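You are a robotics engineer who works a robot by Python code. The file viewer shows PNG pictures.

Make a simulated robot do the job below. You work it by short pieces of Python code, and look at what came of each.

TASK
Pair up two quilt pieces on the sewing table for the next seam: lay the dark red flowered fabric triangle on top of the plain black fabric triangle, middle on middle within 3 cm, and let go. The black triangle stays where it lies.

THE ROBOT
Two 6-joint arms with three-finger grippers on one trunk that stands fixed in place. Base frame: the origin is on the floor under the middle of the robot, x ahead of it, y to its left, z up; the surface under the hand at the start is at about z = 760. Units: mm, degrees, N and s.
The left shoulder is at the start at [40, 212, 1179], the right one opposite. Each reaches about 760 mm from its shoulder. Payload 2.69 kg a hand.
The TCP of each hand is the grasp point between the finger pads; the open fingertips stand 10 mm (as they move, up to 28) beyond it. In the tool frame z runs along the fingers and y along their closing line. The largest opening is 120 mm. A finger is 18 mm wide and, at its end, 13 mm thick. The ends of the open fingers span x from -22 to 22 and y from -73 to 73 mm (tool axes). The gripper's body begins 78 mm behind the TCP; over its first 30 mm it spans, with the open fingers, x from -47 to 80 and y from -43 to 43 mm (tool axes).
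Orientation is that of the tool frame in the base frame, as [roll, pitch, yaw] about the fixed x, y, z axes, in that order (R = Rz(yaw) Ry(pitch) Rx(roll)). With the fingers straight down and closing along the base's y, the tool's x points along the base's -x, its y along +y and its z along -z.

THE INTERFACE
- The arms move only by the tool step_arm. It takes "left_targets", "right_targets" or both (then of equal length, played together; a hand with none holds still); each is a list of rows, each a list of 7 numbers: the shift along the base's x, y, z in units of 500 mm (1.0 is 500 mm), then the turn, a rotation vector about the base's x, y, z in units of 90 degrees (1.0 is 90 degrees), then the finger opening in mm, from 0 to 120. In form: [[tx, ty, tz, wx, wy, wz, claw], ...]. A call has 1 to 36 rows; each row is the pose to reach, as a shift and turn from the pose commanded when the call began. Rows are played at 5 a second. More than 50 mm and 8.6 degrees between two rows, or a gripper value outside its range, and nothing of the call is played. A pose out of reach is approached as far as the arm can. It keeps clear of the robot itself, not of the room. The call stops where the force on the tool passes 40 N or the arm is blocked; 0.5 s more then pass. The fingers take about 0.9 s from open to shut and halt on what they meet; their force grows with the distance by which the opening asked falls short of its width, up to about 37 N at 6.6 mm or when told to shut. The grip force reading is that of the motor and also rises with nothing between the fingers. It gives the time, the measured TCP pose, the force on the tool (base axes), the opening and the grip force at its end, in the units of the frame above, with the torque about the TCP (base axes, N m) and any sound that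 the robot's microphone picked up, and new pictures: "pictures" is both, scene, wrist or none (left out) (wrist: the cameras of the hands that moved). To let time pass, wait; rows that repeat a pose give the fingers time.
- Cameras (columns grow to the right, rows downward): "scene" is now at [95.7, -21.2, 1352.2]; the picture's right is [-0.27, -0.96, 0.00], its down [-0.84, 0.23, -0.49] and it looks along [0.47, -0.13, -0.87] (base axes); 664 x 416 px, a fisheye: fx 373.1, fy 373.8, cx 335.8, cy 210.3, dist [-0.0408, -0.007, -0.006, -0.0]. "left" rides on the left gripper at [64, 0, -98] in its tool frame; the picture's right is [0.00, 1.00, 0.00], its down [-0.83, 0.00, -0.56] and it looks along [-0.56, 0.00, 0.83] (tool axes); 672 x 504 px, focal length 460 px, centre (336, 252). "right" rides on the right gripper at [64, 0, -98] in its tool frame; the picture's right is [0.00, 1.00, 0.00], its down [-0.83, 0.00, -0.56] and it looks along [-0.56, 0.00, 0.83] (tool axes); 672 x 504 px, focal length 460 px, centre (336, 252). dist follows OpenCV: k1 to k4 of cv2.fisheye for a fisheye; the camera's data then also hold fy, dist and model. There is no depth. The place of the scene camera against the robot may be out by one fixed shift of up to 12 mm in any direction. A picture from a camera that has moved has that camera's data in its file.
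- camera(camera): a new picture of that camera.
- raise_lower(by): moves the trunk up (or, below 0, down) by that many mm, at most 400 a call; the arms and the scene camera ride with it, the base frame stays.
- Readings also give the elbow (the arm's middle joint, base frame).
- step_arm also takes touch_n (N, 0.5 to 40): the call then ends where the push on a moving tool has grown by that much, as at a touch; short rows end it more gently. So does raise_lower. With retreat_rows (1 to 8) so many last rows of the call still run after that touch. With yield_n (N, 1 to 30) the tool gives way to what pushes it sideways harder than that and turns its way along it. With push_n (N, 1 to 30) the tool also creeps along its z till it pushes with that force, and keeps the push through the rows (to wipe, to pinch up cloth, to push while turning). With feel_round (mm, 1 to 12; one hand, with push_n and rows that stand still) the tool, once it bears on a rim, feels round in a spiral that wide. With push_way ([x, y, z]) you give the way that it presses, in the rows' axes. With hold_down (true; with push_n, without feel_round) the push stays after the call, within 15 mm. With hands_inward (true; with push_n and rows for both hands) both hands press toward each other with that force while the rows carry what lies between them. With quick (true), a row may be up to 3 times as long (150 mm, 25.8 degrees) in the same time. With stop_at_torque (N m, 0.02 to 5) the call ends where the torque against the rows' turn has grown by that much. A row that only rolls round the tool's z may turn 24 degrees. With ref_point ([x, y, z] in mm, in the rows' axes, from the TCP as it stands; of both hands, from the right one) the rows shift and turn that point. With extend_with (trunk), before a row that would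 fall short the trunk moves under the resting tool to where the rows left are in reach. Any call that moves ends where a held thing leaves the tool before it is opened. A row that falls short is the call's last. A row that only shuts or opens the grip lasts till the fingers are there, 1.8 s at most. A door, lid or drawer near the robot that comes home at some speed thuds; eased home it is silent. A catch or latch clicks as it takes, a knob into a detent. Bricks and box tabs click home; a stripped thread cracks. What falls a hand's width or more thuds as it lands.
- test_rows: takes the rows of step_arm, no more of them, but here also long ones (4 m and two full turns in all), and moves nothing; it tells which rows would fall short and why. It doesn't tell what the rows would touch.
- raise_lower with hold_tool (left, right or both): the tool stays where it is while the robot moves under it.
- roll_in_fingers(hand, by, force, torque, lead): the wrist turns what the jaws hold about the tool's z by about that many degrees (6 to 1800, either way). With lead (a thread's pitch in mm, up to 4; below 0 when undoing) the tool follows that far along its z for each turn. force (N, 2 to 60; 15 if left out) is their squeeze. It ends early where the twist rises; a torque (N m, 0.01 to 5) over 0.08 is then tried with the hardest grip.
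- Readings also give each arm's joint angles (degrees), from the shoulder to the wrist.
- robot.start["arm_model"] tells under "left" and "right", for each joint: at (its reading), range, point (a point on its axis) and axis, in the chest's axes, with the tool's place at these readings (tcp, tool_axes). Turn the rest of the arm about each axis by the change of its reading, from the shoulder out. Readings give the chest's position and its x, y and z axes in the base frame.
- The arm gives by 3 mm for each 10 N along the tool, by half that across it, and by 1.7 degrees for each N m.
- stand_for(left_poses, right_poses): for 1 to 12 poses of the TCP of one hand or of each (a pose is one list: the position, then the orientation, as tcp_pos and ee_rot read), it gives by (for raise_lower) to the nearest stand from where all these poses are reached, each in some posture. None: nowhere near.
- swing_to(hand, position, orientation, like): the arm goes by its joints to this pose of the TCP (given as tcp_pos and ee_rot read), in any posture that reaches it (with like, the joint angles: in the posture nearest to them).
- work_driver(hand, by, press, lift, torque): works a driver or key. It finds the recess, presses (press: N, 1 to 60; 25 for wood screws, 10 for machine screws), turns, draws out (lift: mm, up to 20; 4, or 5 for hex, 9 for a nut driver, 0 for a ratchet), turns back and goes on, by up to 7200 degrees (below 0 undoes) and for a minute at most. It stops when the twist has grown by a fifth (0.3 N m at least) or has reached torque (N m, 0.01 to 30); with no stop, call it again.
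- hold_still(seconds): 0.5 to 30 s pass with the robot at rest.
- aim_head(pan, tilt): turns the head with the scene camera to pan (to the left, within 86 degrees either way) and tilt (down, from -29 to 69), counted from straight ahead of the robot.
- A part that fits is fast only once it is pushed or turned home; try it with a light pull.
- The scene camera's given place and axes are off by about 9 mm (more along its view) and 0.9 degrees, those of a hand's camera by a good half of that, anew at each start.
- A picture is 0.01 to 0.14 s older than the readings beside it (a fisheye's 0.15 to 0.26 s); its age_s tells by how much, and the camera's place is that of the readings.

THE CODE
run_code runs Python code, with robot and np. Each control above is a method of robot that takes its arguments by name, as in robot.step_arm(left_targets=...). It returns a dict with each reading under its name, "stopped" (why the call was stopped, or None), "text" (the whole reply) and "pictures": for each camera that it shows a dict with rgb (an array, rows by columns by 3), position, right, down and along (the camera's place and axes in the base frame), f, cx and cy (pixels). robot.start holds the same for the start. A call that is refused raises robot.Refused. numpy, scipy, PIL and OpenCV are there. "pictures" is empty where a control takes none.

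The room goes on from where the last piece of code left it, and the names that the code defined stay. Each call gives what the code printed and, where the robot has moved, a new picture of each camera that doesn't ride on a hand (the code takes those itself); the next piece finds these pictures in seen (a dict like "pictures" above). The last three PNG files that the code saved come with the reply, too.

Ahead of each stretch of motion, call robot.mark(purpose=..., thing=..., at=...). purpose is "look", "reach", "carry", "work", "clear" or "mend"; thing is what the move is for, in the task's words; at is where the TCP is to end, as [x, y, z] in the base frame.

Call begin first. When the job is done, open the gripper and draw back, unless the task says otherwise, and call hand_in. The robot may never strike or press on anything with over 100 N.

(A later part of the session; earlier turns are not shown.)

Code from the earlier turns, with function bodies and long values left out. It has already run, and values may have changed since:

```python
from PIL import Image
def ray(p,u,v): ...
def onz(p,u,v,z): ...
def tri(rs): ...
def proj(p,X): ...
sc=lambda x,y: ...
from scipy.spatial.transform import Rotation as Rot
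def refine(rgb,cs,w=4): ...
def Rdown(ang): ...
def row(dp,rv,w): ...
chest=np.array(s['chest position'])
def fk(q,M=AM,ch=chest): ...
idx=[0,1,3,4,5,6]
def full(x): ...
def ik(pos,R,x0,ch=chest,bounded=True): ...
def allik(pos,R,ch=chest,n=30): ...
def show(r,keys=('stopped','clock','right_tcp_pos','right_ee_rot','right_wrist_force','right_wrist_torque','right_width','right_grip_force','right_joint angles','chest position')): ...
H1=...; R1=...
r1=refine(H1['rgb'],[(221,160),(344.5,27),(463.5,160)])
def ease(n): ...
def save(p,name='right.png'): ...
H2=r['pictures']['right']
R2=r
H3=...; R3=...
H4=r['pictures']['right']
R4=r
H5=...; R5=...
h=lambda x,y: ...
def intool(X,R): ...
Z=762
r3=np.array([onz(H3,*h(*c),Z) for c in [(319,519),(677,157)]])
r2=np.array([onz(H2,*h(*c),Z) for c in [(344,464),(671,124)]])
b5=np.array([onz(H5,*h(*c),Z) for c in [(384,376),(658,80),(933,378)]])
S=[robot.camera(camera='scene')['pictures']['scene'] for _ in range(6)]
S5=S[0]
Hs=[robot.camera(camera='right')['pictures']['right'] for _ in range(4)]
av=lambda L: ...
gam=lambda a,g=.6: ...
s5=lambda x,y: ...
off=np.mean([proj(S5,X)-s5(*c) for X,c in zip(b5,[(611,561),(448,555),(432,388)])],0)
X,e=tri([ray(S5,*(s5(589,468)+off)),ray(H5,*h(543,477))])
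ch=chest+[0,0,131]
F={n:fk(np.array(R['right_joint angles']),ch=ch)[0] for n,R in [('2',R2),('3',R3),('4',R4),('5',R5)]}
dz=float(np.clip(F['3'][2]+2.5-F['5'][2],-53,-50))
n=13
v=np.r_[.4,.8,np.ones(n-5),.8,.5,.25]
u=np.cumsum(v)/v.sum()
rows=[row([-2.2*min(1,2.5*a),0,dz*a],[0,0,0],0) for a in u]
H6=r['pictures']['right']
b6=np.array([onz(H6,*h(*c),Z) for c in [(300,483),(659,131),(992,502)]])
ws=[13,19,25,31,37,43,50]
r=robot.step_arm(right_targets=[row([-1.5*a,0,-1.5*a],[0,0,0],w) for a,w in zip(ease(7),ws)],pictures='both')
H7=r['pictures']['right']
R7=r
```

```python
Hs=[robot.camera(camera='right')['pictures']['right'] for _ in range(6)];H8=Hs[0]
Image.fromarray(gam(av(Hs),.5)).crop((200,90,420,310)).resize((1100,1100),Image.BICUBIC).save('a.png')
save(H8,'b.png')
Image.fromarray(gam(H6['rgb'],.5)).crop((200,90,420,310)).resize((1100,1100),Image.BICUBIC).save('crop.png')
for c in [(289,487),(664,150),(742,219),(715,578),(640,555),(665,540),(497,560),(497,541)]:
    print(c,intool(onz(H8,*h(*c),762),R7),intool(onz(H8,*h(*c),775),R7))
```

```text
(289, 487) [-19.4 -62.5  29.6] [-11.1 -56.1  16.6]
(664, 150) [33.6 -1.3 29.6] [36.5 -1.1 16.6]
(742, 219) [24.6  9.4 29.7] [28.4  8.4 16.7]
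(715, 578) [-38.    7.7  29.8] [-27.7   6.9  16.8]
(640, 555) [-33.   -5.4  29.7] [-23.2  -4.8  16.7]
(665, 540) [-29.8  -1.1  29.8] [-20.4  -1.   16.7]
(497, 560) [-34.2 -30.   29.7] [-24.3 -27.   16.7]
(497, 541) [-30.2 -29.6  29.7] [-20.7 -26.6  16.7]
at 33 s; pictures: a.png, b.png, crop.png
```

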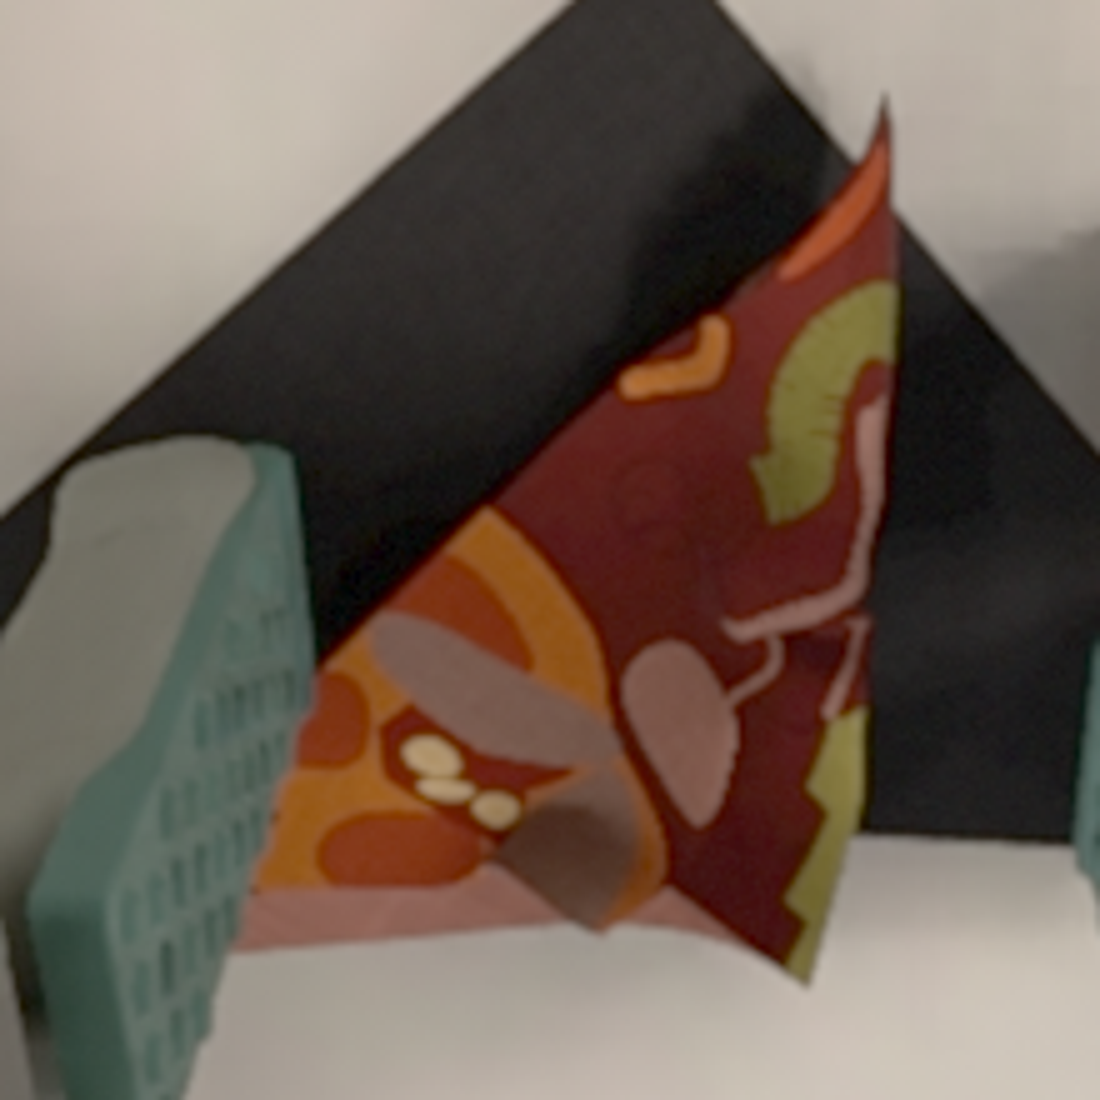

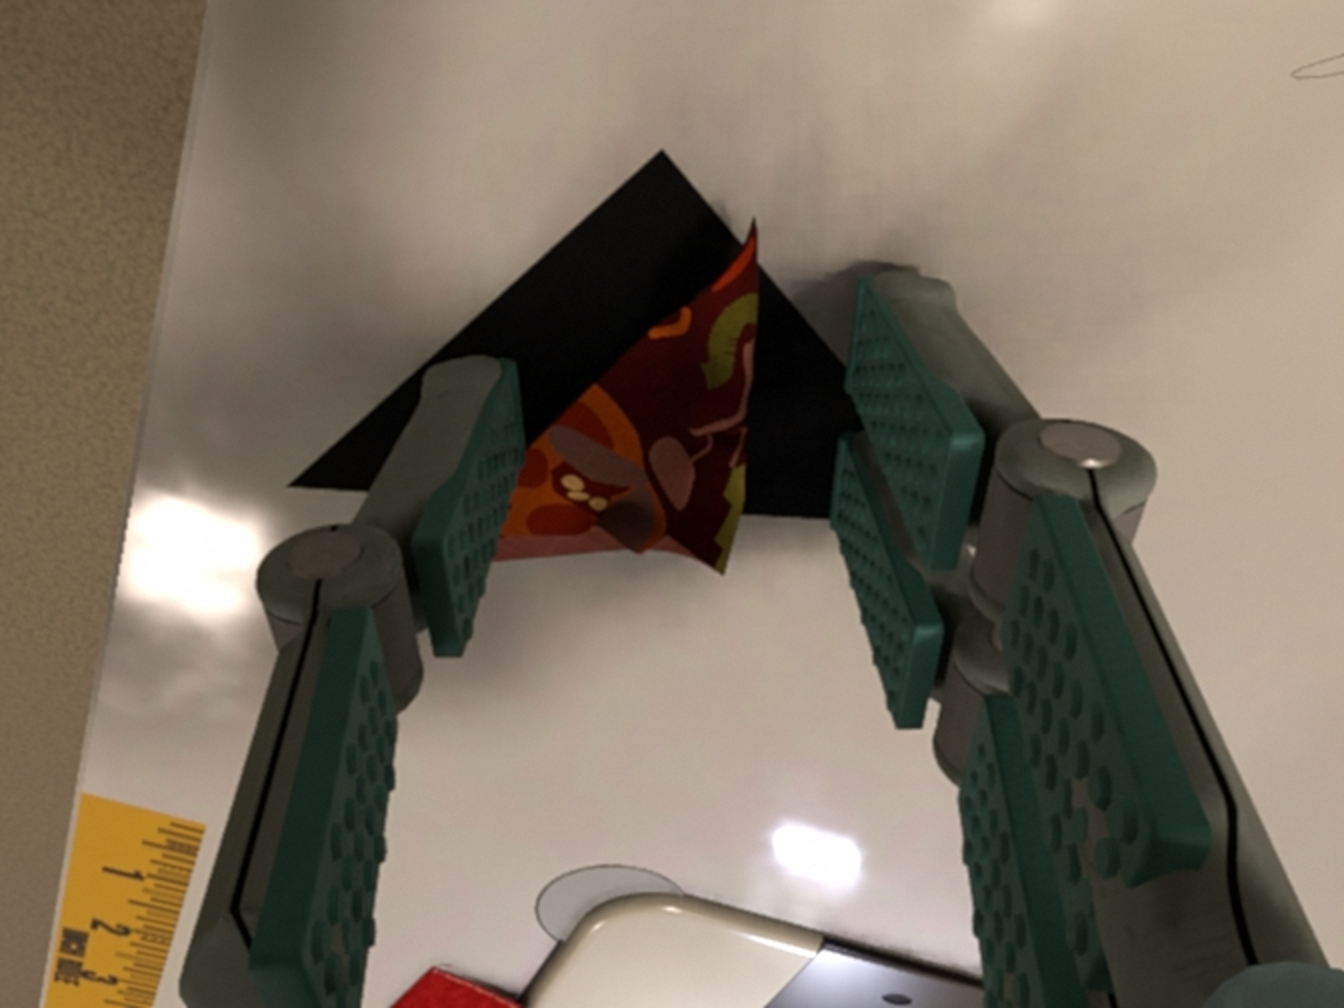

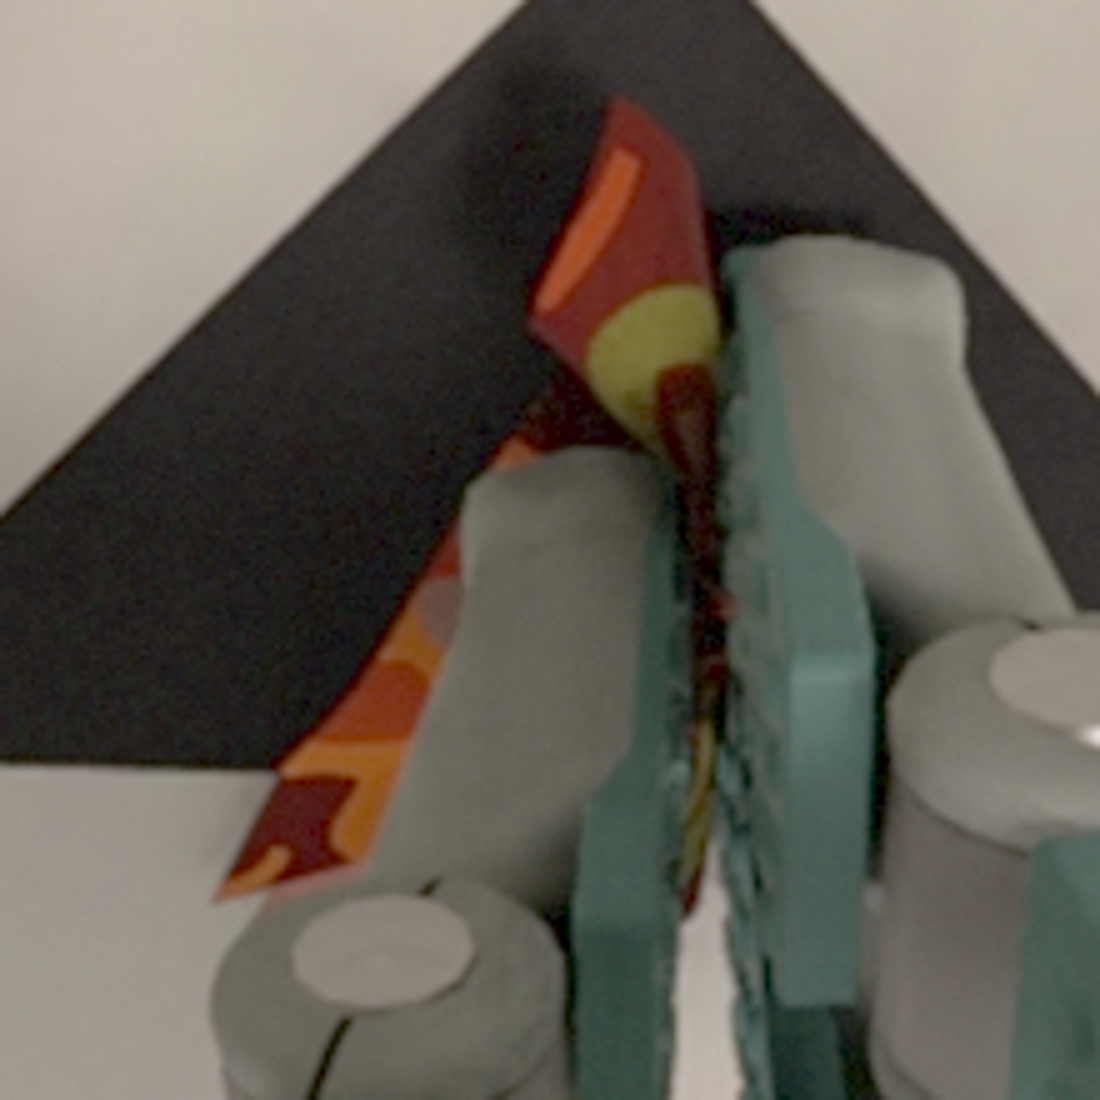

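```python
Hs=[robot.camera(camera='right')['pictures']['right'] for _ in range(12)];H8=Hs[0]
A8=av(Hs)
Image.fromarray(gam(np.clip(A8*1.5,0,255),.55)).crop((280,215,385,295)).resize((1260,960),Image.BICUBIC).save('a.png')
Image.fromarray(gam(np.clip(H1['rgb']*1.2,0,255),.55)).crop((210,15,475,175)).resize((1325,800),Image.BICUBIC).save('b.png')
Image.fromarray(gam(np.clip(H4['rgb']*1.2,0,255),.5)).crop((200,90,420,310)).resize((1100,1100),Image.BICUBIC).save('crop.png')
```

```text
at 33 s; pictures: a.png, b.png, crop.png
```

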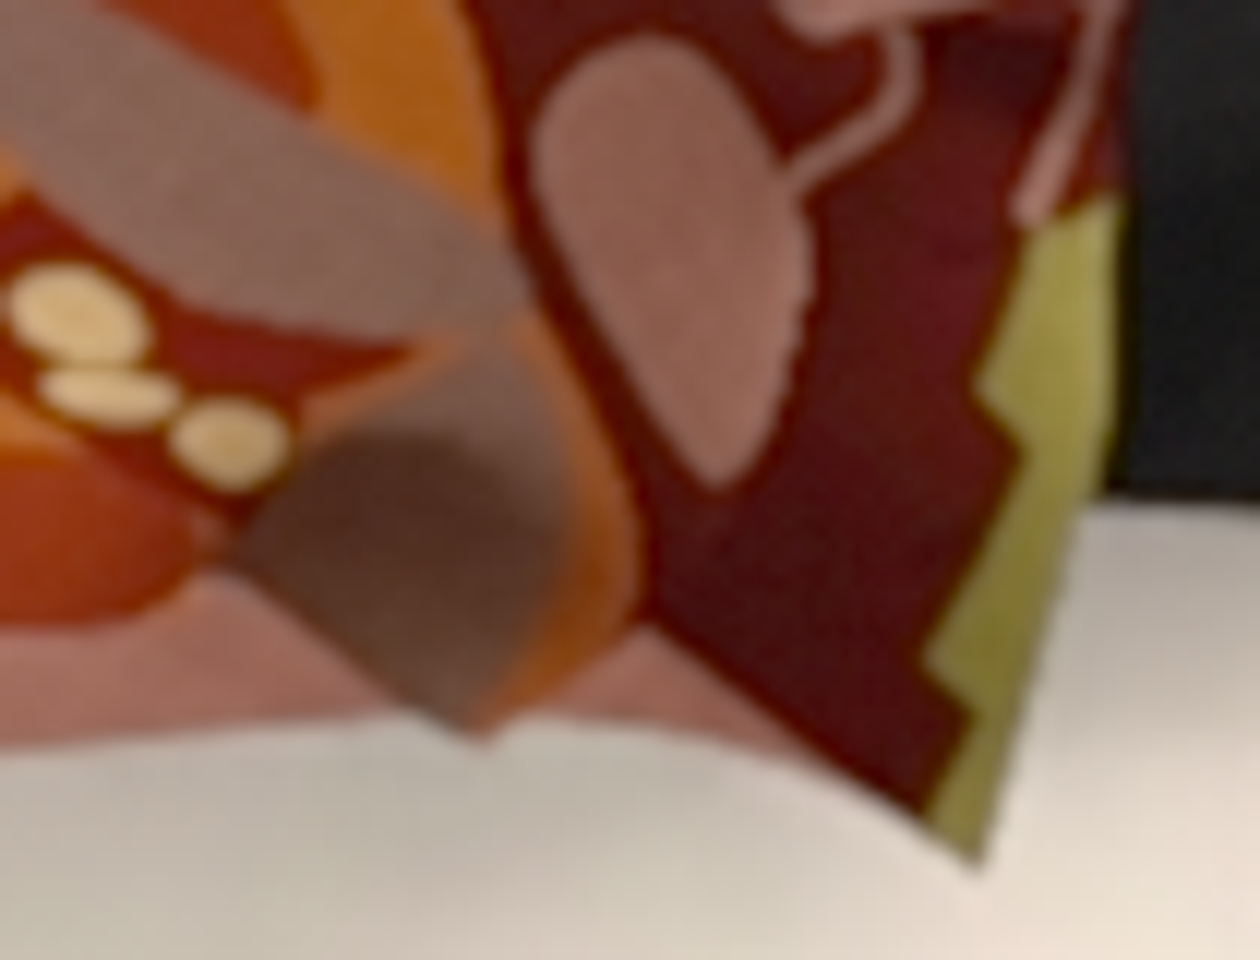

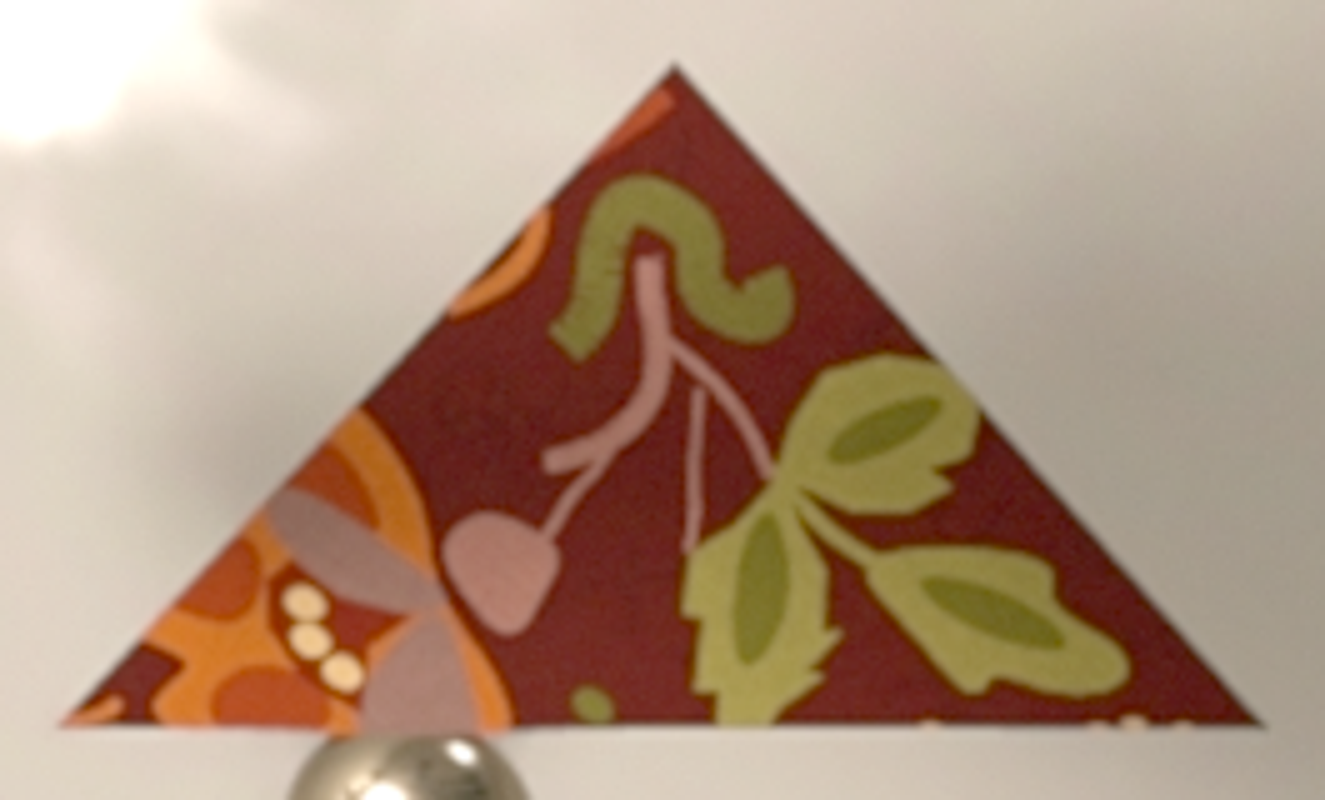

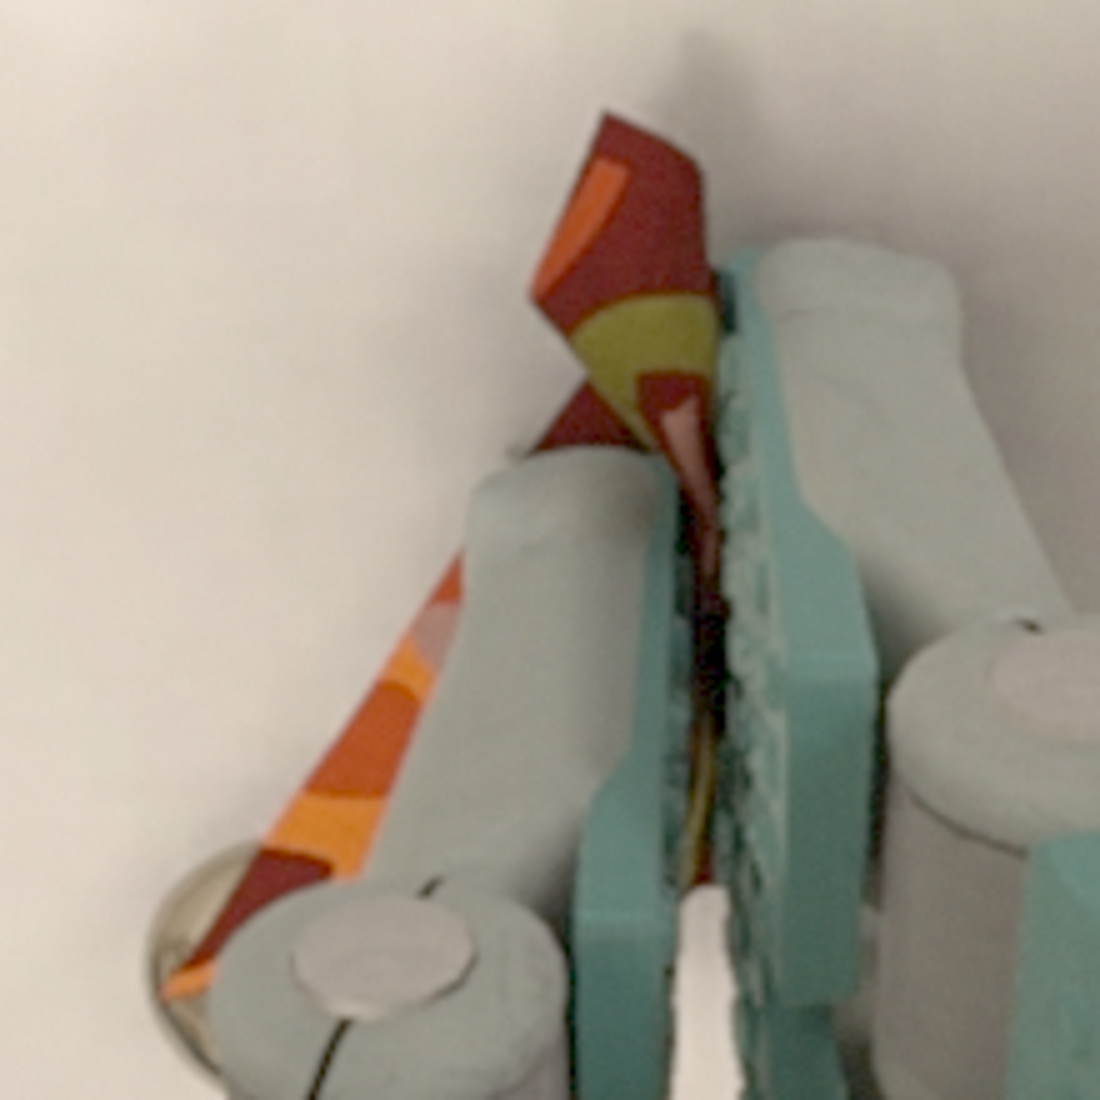

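```python
ex=np.array([-np.sin(np.radians(25.4)),np.cos(np.radians(25.4)),0]);ey=np.array([np.cos(np.radians(25.4)),np.sin(np.radians(25.4)),0]);ez=np.array([0,0,1.])
def look(box=(445,165,535,255),hbox=(136,40,536,340)):
    S=[robot.camera(camera='scene')['pictures']['scene'] for _ in range(8)]
    Hs=[robot.camera(camera='right')['pictures']['right'] for _ in range(4)]
    Image.fromarray(gam(av(S))).crop(box).resize(((box[2]-box[0])*10,(box[3]-box[1])*10),Image.BICUBIC).save('crop.png')
    Image.fromarray(gam(av(Hs))).crop(hbox).resize(((hbox[2]-hbox[0])*3,(hbox[3]-hbox[1])*3),Image.BICUBIC).save('a.png')
    S[-1]['avg']=av(S);Hs[-1]['avg']=av(Hs)
    return S[-1],Hs[-1]
d=-3*ex+11*ey
robot.mark(purpose='mend',thing='dark red flowered fabric triangle',at=(np.array(R7['right_tcp_pos'])+d).tolist())
ws=[45,39,32,25,19,13,0.8];us=[.1,.28,.5,.72,.9,1,1]
r=robot.step_arm(right_targets=[row(d*a,[0,0,0],w) for a,w in zip(us,ws)]);show(r);R9=r
S9,H9=look()
```

```text
stopped None
clock 34.8
right_tcp_pos [370.3, -426.5, 791.8]
right_ee_rot [-179.9, -0.3, 115.3]
right_wrist_force [0.4, -0.8, 1.2]
right_wrist_torque [0.02, -0.01, -0.02]
right_width 1.7
right_grip_force 37.1
right_joint angles [18.9, 28.9, 0.0, 58.0, 27.7, -80.8, 49.5]
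chest position [0.1, -0.5, 1309.0]
at 35 s; pictures: scene, crop.png, a.png
```

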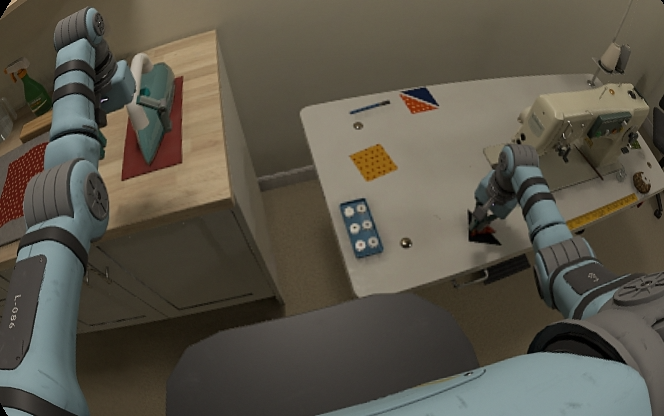

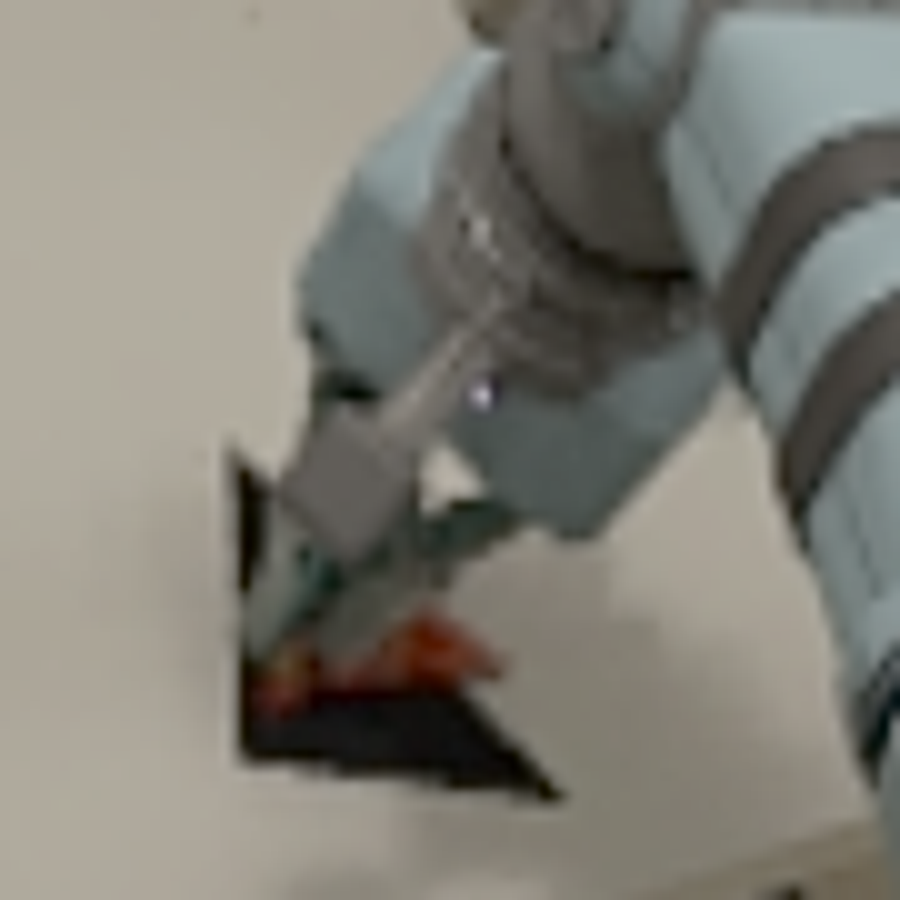

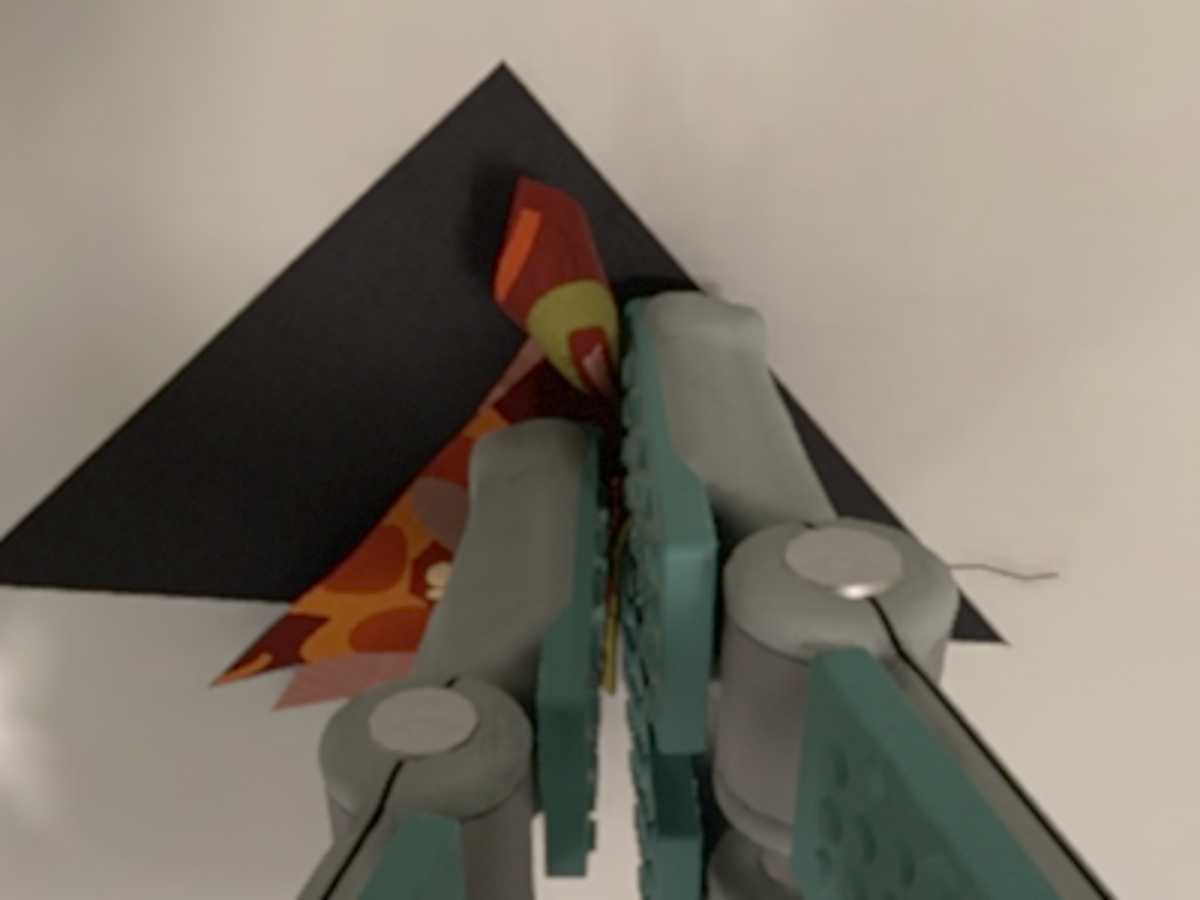

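```python
d=-10*ey+58*ez
robot.mark(purpose='mend',thing='dark red flowered fabric triangle',at=(np.array(R9['right_tcp_pos'])+d).tolist())
r=robot.step_arm(right_targets=[row(d*a,[0,0,0],0.8) for a in ease(8)]);show(r);R10=r
S10,H10=look()
```

```text
stopped None
clock 36.7
right_tcp_pos [361.2, -430.7, 851.4]
right_ee_rot [180.0, -0.2, 115.3]
right_wrist_force [-0.1, 0.2, 0.1]
right_wrist_torque [0.0, 0.01, -0.01]
right_width 1.7
right_grip_force 37.0
right_joint angles [14.5, 35.1, 0.0, 75.4, 33.8, -92.5, 56.3]
chest position [-0.0, -0.6, 1309.0]
at 37 s; pictures: scene, crop.png, a.png
```

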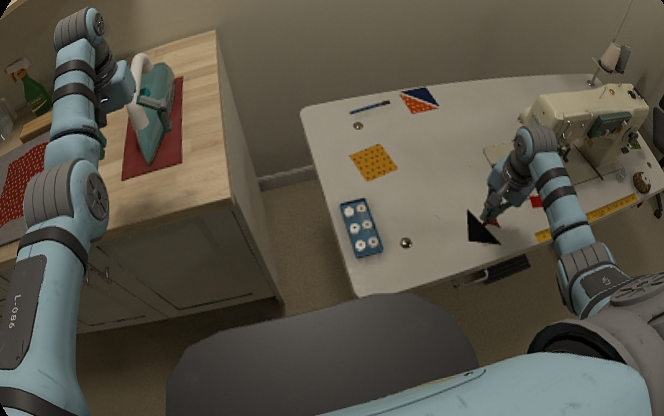

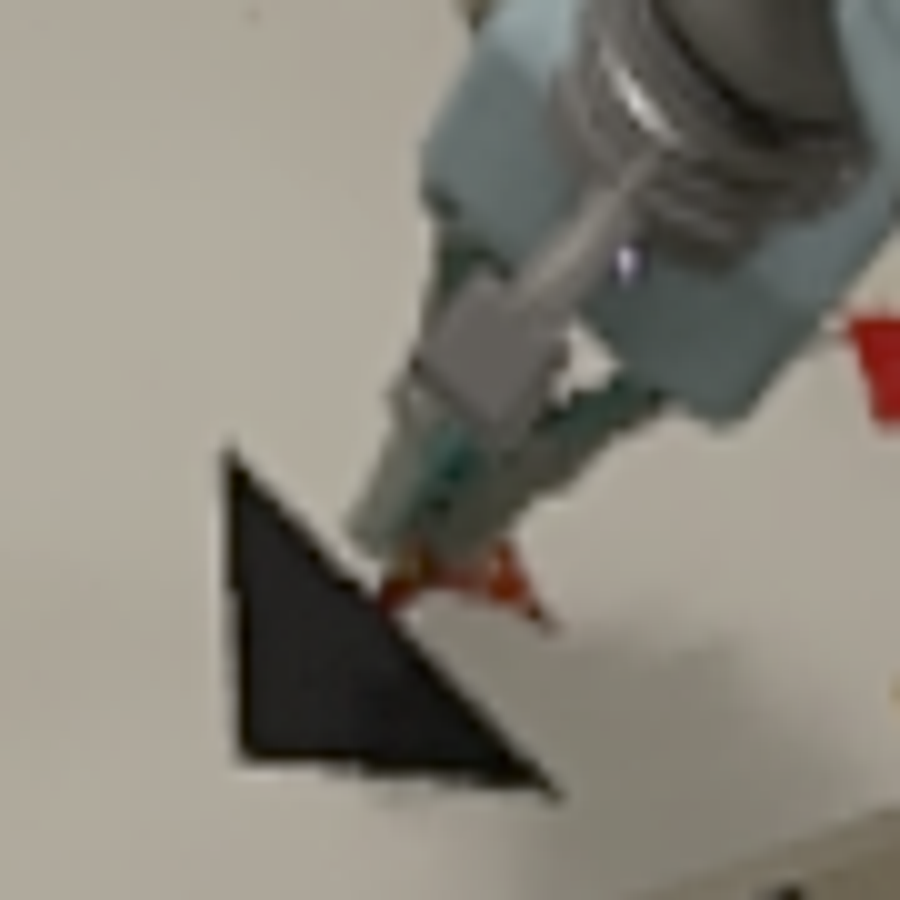

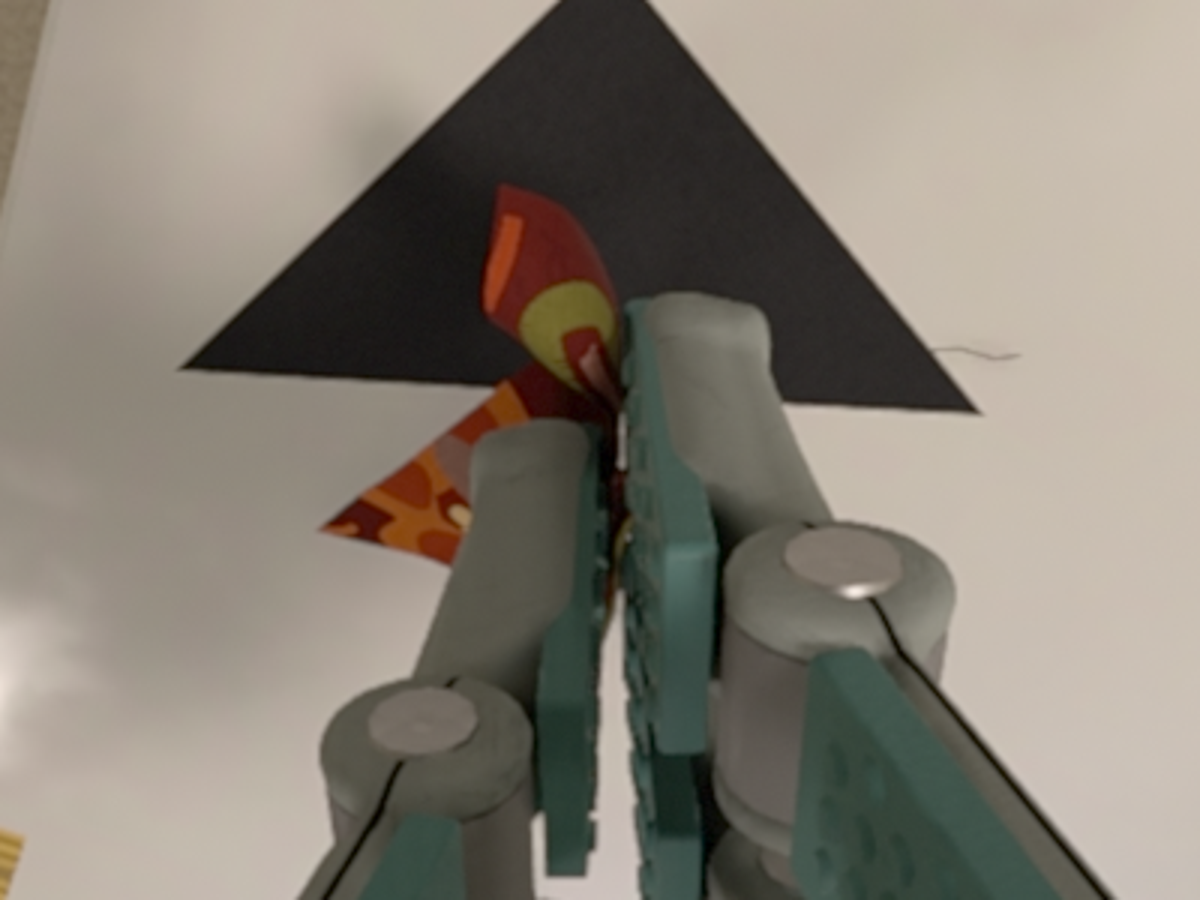

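```python
hc=lambda x,y,b=(136,40):(b[0]+(x+.5)/3-.5,b[1]+(y+.5)/3-.5)
sc=lambda x,y,b=(445,165):np.array((b[0]+(x+.5)/10-.5,b[1]+(y+.5)/10-.5))
bl=[onz(H10,*hc(177,369),762),onz(H10,*hc(984,414),762)];print(bl)
off=np.mean([proj(S10,X)-sc(*c) for X,c in zip(bl,[(565,800),(226,442)])],0);print(off)
X,e=tri([ray(S10,*(sc(556,631)+off)),ray(H10,*hc(317,530))]);print('A tip',X,e,intool(X,R10))
X,e=tri([ray(S10,*(sc(378,622)+off)),ray(H10,*hc(500,183))]);print('apex',X,e,intool(X,R10))
from PIL import ImageDraw
i1=Image.open('crop.png');i2=Image.open('a.png');d1=ImageDraw.Draw(i1);d2=ImageDraw.Draw(i2)
tp=np.array(R10['right_tcp_pos'])
for phi in range(-50,51,10):
    X=tp+ex*-32+ey*(1.5+42*np.sin(np.radians(phi)))-ez*(28+42*np.cos(np.radians(phi)))
    a=(proj(S10,X)-off-[445,165]+.5)*10;b=(proj(H10,X)-[136,40]+.5)*3
    for dd,q in((d1,a),(d2,b)):
        dd.ellipse([q[0]-3,q[1]-3,q[0]+3,q[1]+3],fill='cyan');dd.text((q[0]+4,q[1]-12),str(phi),fill='cyan')
i1.save('c1.png');i2.save('c2.png')
Image.fromarray(gam(H10['avg'],.5)).crop((300,150,390,290)).resize((720,1120),Image.BICUBIC).save('c3.png')
```

```text
[array([ 312.2, -469.7,  762. ]), array([ 420.9, -425.2,  762. ])]
[-2.3 -3.7]
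A tip [ 338.  -462.   800.9] [np.float64(0.39934497735878), np.float64(0.399344977358868)] [-18.6 -34.4  50.4]
apex [ 341.2 -405.4  828.1] [np.float64(1.7081833786962877), np.float64(1.7081833786961693)] [31.4 -7.2 23.5]
at 37 s; pictures: c1.png, c2.png, c3.png
```

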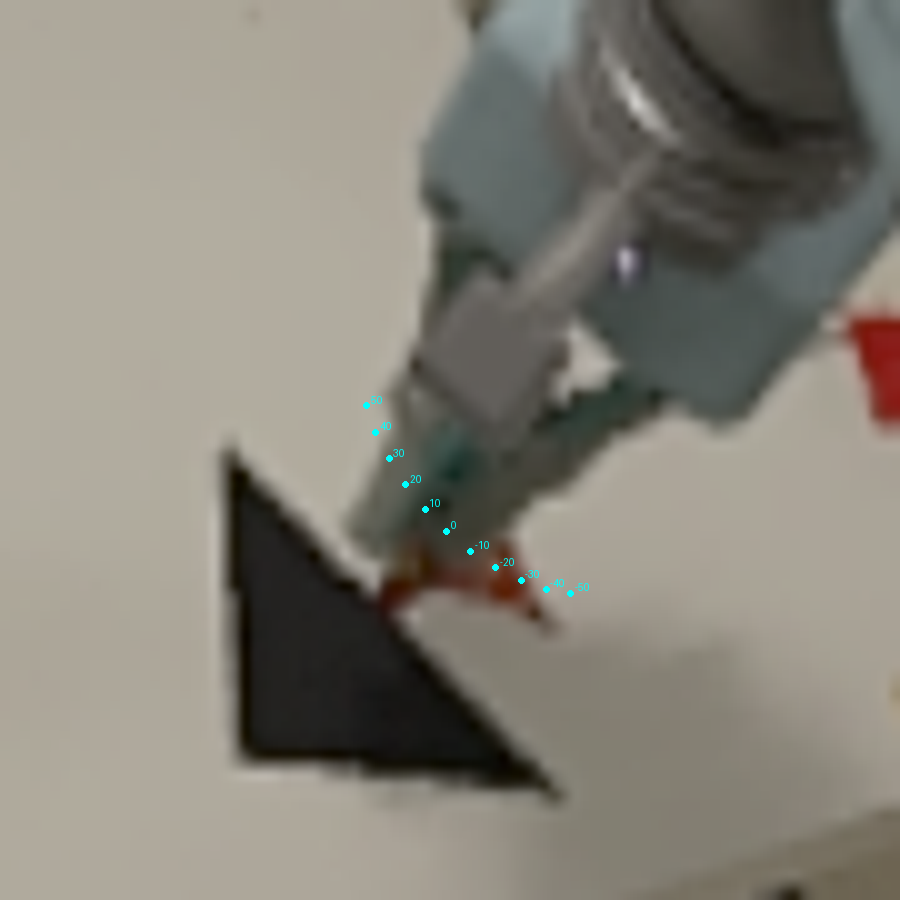

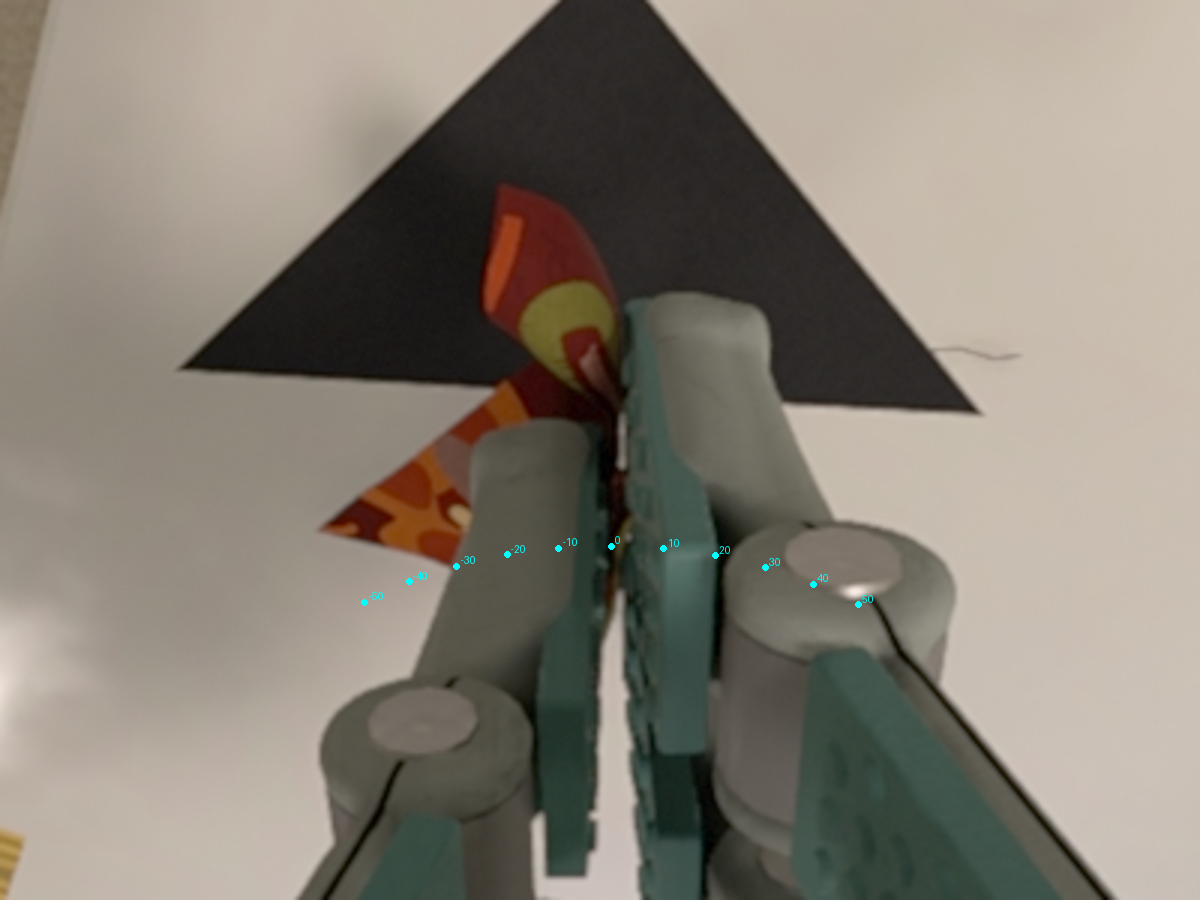

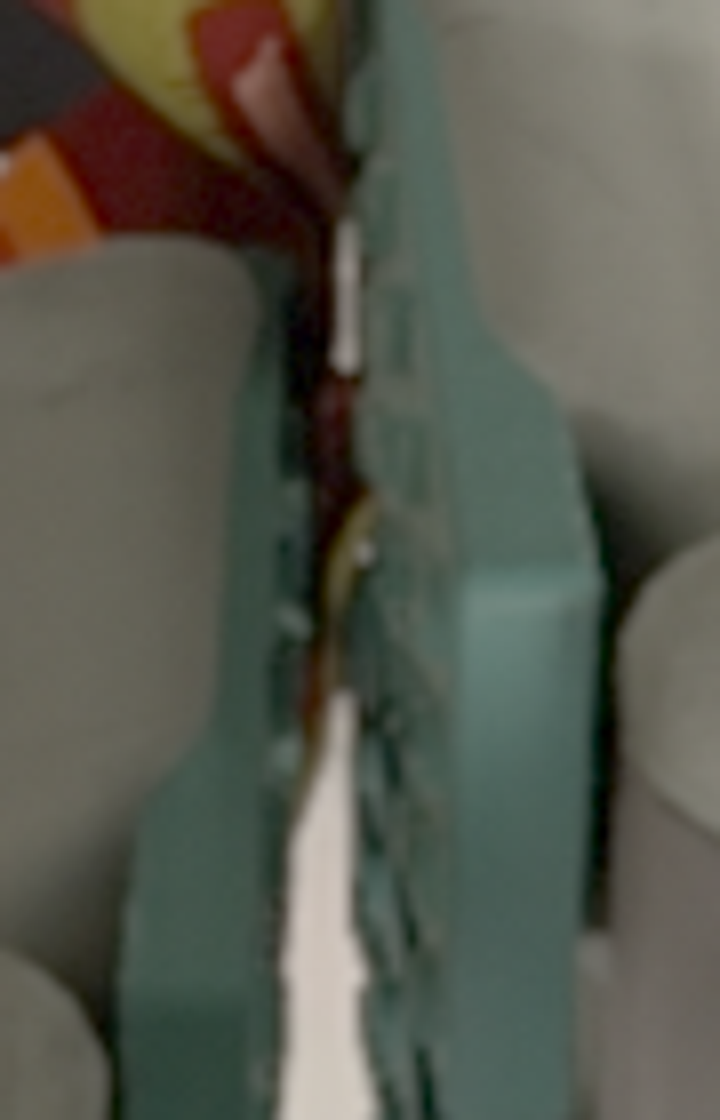

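```python
# pose = (x,y along the pieces' axes from here, fingertip height over the table, lean, yaw)
O=np.array([*R10['right_tcp_pos'][:2],762.])
def pose(x,y,hh,th,yaw):
    Rm=Rot.from_rotvec(ez*np.radians(yaw))*Rot.from_rotvec(-ex*np.radians(th))*Rdown(25.4)
    return O+x*ex+y*ey+hh*ez-Rm.apply([0,0,28.]),Rm
cur=np.array([0,0,R10['right_tcp_pos'][2]-28-762,0,0.])
def mk(path,ws):
    p0,Q0=pose(*cur);rows=[]
    ws=np.broadcast_to(ws,len(path))
    for q,w in zip(path,ws):
        p,Q=pose(*q);rows.append(row(p-p0,np.degrees((Q*Q0.inv()).as_rotvec()),w))
    return rows
tgt=np.array([9,32,50,38,-3.])
path=[cur+(tgt-cur)*a for a in ease(9)];rows=mk(path,0.8)
t=robot.test_rows(right_targets=rows);print(t['text'])
x,e=ik(*pose(*tgt),np.array(R10['right_joint angles'])[idx],ch);print(full(x),e,fk(full(x),ch=ch)[2][[3,5]])
if 'would fall short' not in t['text']:
    robot.mark(purpose='mend',thing='dark red flowered fabric triangle',at=pose(*tgt)[0].tolist())
    r=robot.step_arm(right_targets=rows);show(r);R11=r;cur=tgt
    S11,H11=look()
```

```text
every row is in reach
[-10.9  44.7   0.   79.7  74.5 -41.3  43.8] 2.77622415583278e-13 [[  28.3 -417.8 1100. ]
 [ 244.8 -467.1 1007.7]]
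stopped None
clock 39.3
right_tcp_pos [370.5, -414.4, 832.7]
right_ee_rot [142.2, -0.2, 112.3]
right_wrist_force [0.4, 0.1, 0.4]
right_wrist_torque [0.01, 0.01, 0.04]
right_width 1.7
right_grip_force 36.7
right_joint angles [-10.7, 44.4, 0.0, 79.7, 74.0, -41.5, 44.2]
chest position [0.1, -0.6, 1308.9]
at 40 s; pictures: scene, crop.png, a.png
```

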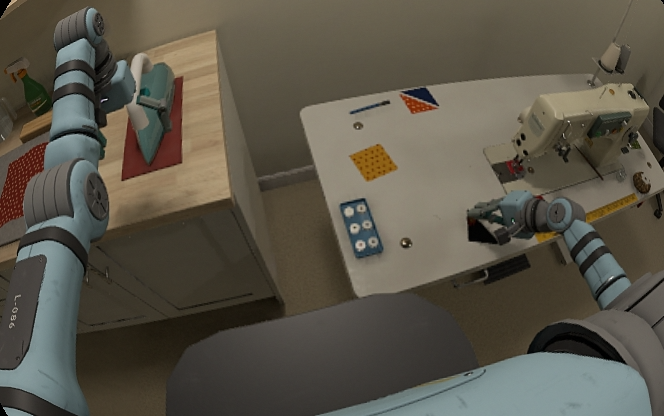

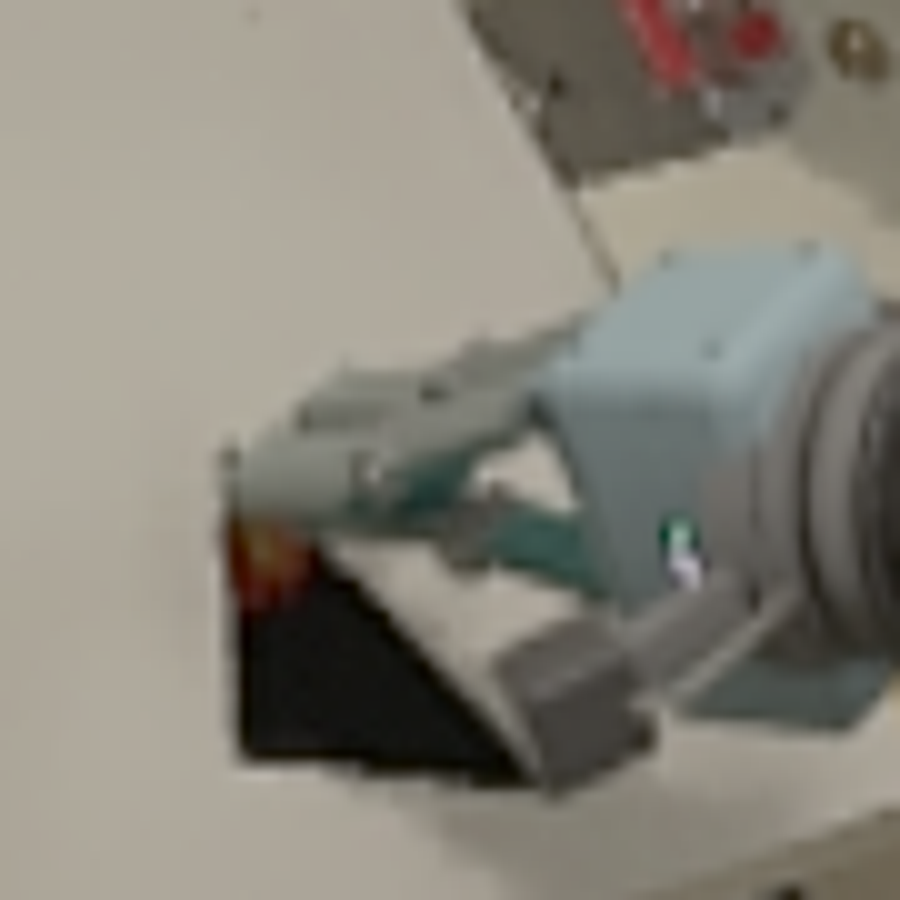

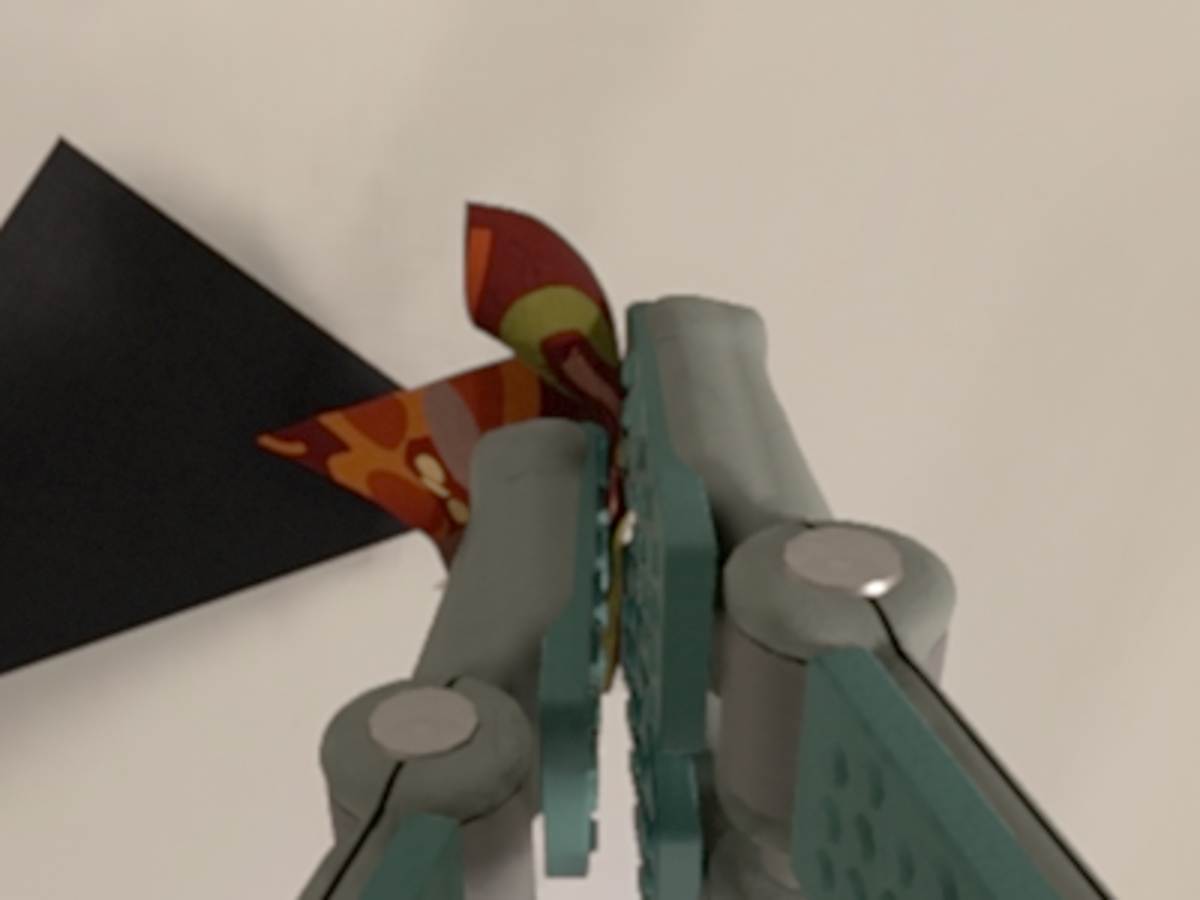

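```python
Hs=[robot.camera(camera='right')['pictures']['right'] for _ in range(12)]
Image.fromarray(gam(av(Hs),.6)).crop((250,195,320,265)).resize((980,980),Image.BICUBIC).save('c3.png')
def loc(X): d=np.array(X)-O; return np.array([d@ex,d@ey,d[2]])
for nm,c in [('C?',(432,589)),('A',(252,438))]:
    for hh in (0,5,10,15,20,25,30):
        X=onz(H11,*hc(*c),762+hh);print(nm,hh,'local',loc(X),'tool',intool(X,R11),'scene',(proj(S11,X)-off-[445,165]+.5)*10)
print('black apex',loc(onz(H11,*hc(61,135),762)),[loc(b) for b in bl])
print('thread end',[(proj(H11,onz(H10,*hc(*c),762))-[136,40]+.5)*3 for c in [(1020,355),(984,414)]])
```

```text
C? 0 local [-30.3  38.4   0. ] tool [-39.9 -23.3  71.2] scene [301.4 471.7]
C? 5 local [-26.6  35.8   5. ] tool [-36.4 -22.5  65.5] scene [307.2 477.4]
C? 10 local [-22.9  33.1  10. ] tool [-32.9 -21.7  59.8] scene [313.2 483.3]
C? 15 local [-19.3  30.4  15. ] tool [-29.4 -21.   54.1] scene [319.2 489.3]
C? 20 local [-15.6  27.7  20. ] tool [-25.8 -20.2  48.4] scene [325.3 495.3]
C? 25 local [-12.  25.  25.] tool [-22.3 -19.4  42.7] scene [331.5 501.4]
C? 30 local [-8.3 22.4 30. ] tool [-18.8 -18.6  37. ] scene [337.7 507.7]
A 0 local [ 1.6 16.4  0. ] tool [ -9.3 -42.1  56.7] scene [291.2 613.8]
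A 5 local [ 4.2 14.4  5. ] tool [ -6.8 -40.7  51.5] scene [297.4 615.9]
A 10 local [ 6.8 12.5 10. ] tool [ -4.3 -39.3  46.3] scene [303.7 618. ]
A 15 local [ 9.4 10.6 15. ] tool [ -1.8 -37.9  41.1] scene [310.1 620.1]
A 20 local [12.   8.6 20. ] tool [  0.7 -36.5  35.9] scene [316.5 622.2]
A 25 local [14.6  6.7 25. ] tool [  3.2 -35.   30.7] scene [323.1 624.4]
A 30 local [17.2  4.8 30. ] tool [  5.7 -33.6  25.5] scene [329.7 626.6]
black apex [40.7  2.9  0. ] [array([-14.2, -61. ,   0. ]), array([-20.6,  56.3,   0. ])]
thread end [array([545.2, 425.7]), array([528.7, 490.1])]
at 40 s; pictures: c3.png
```

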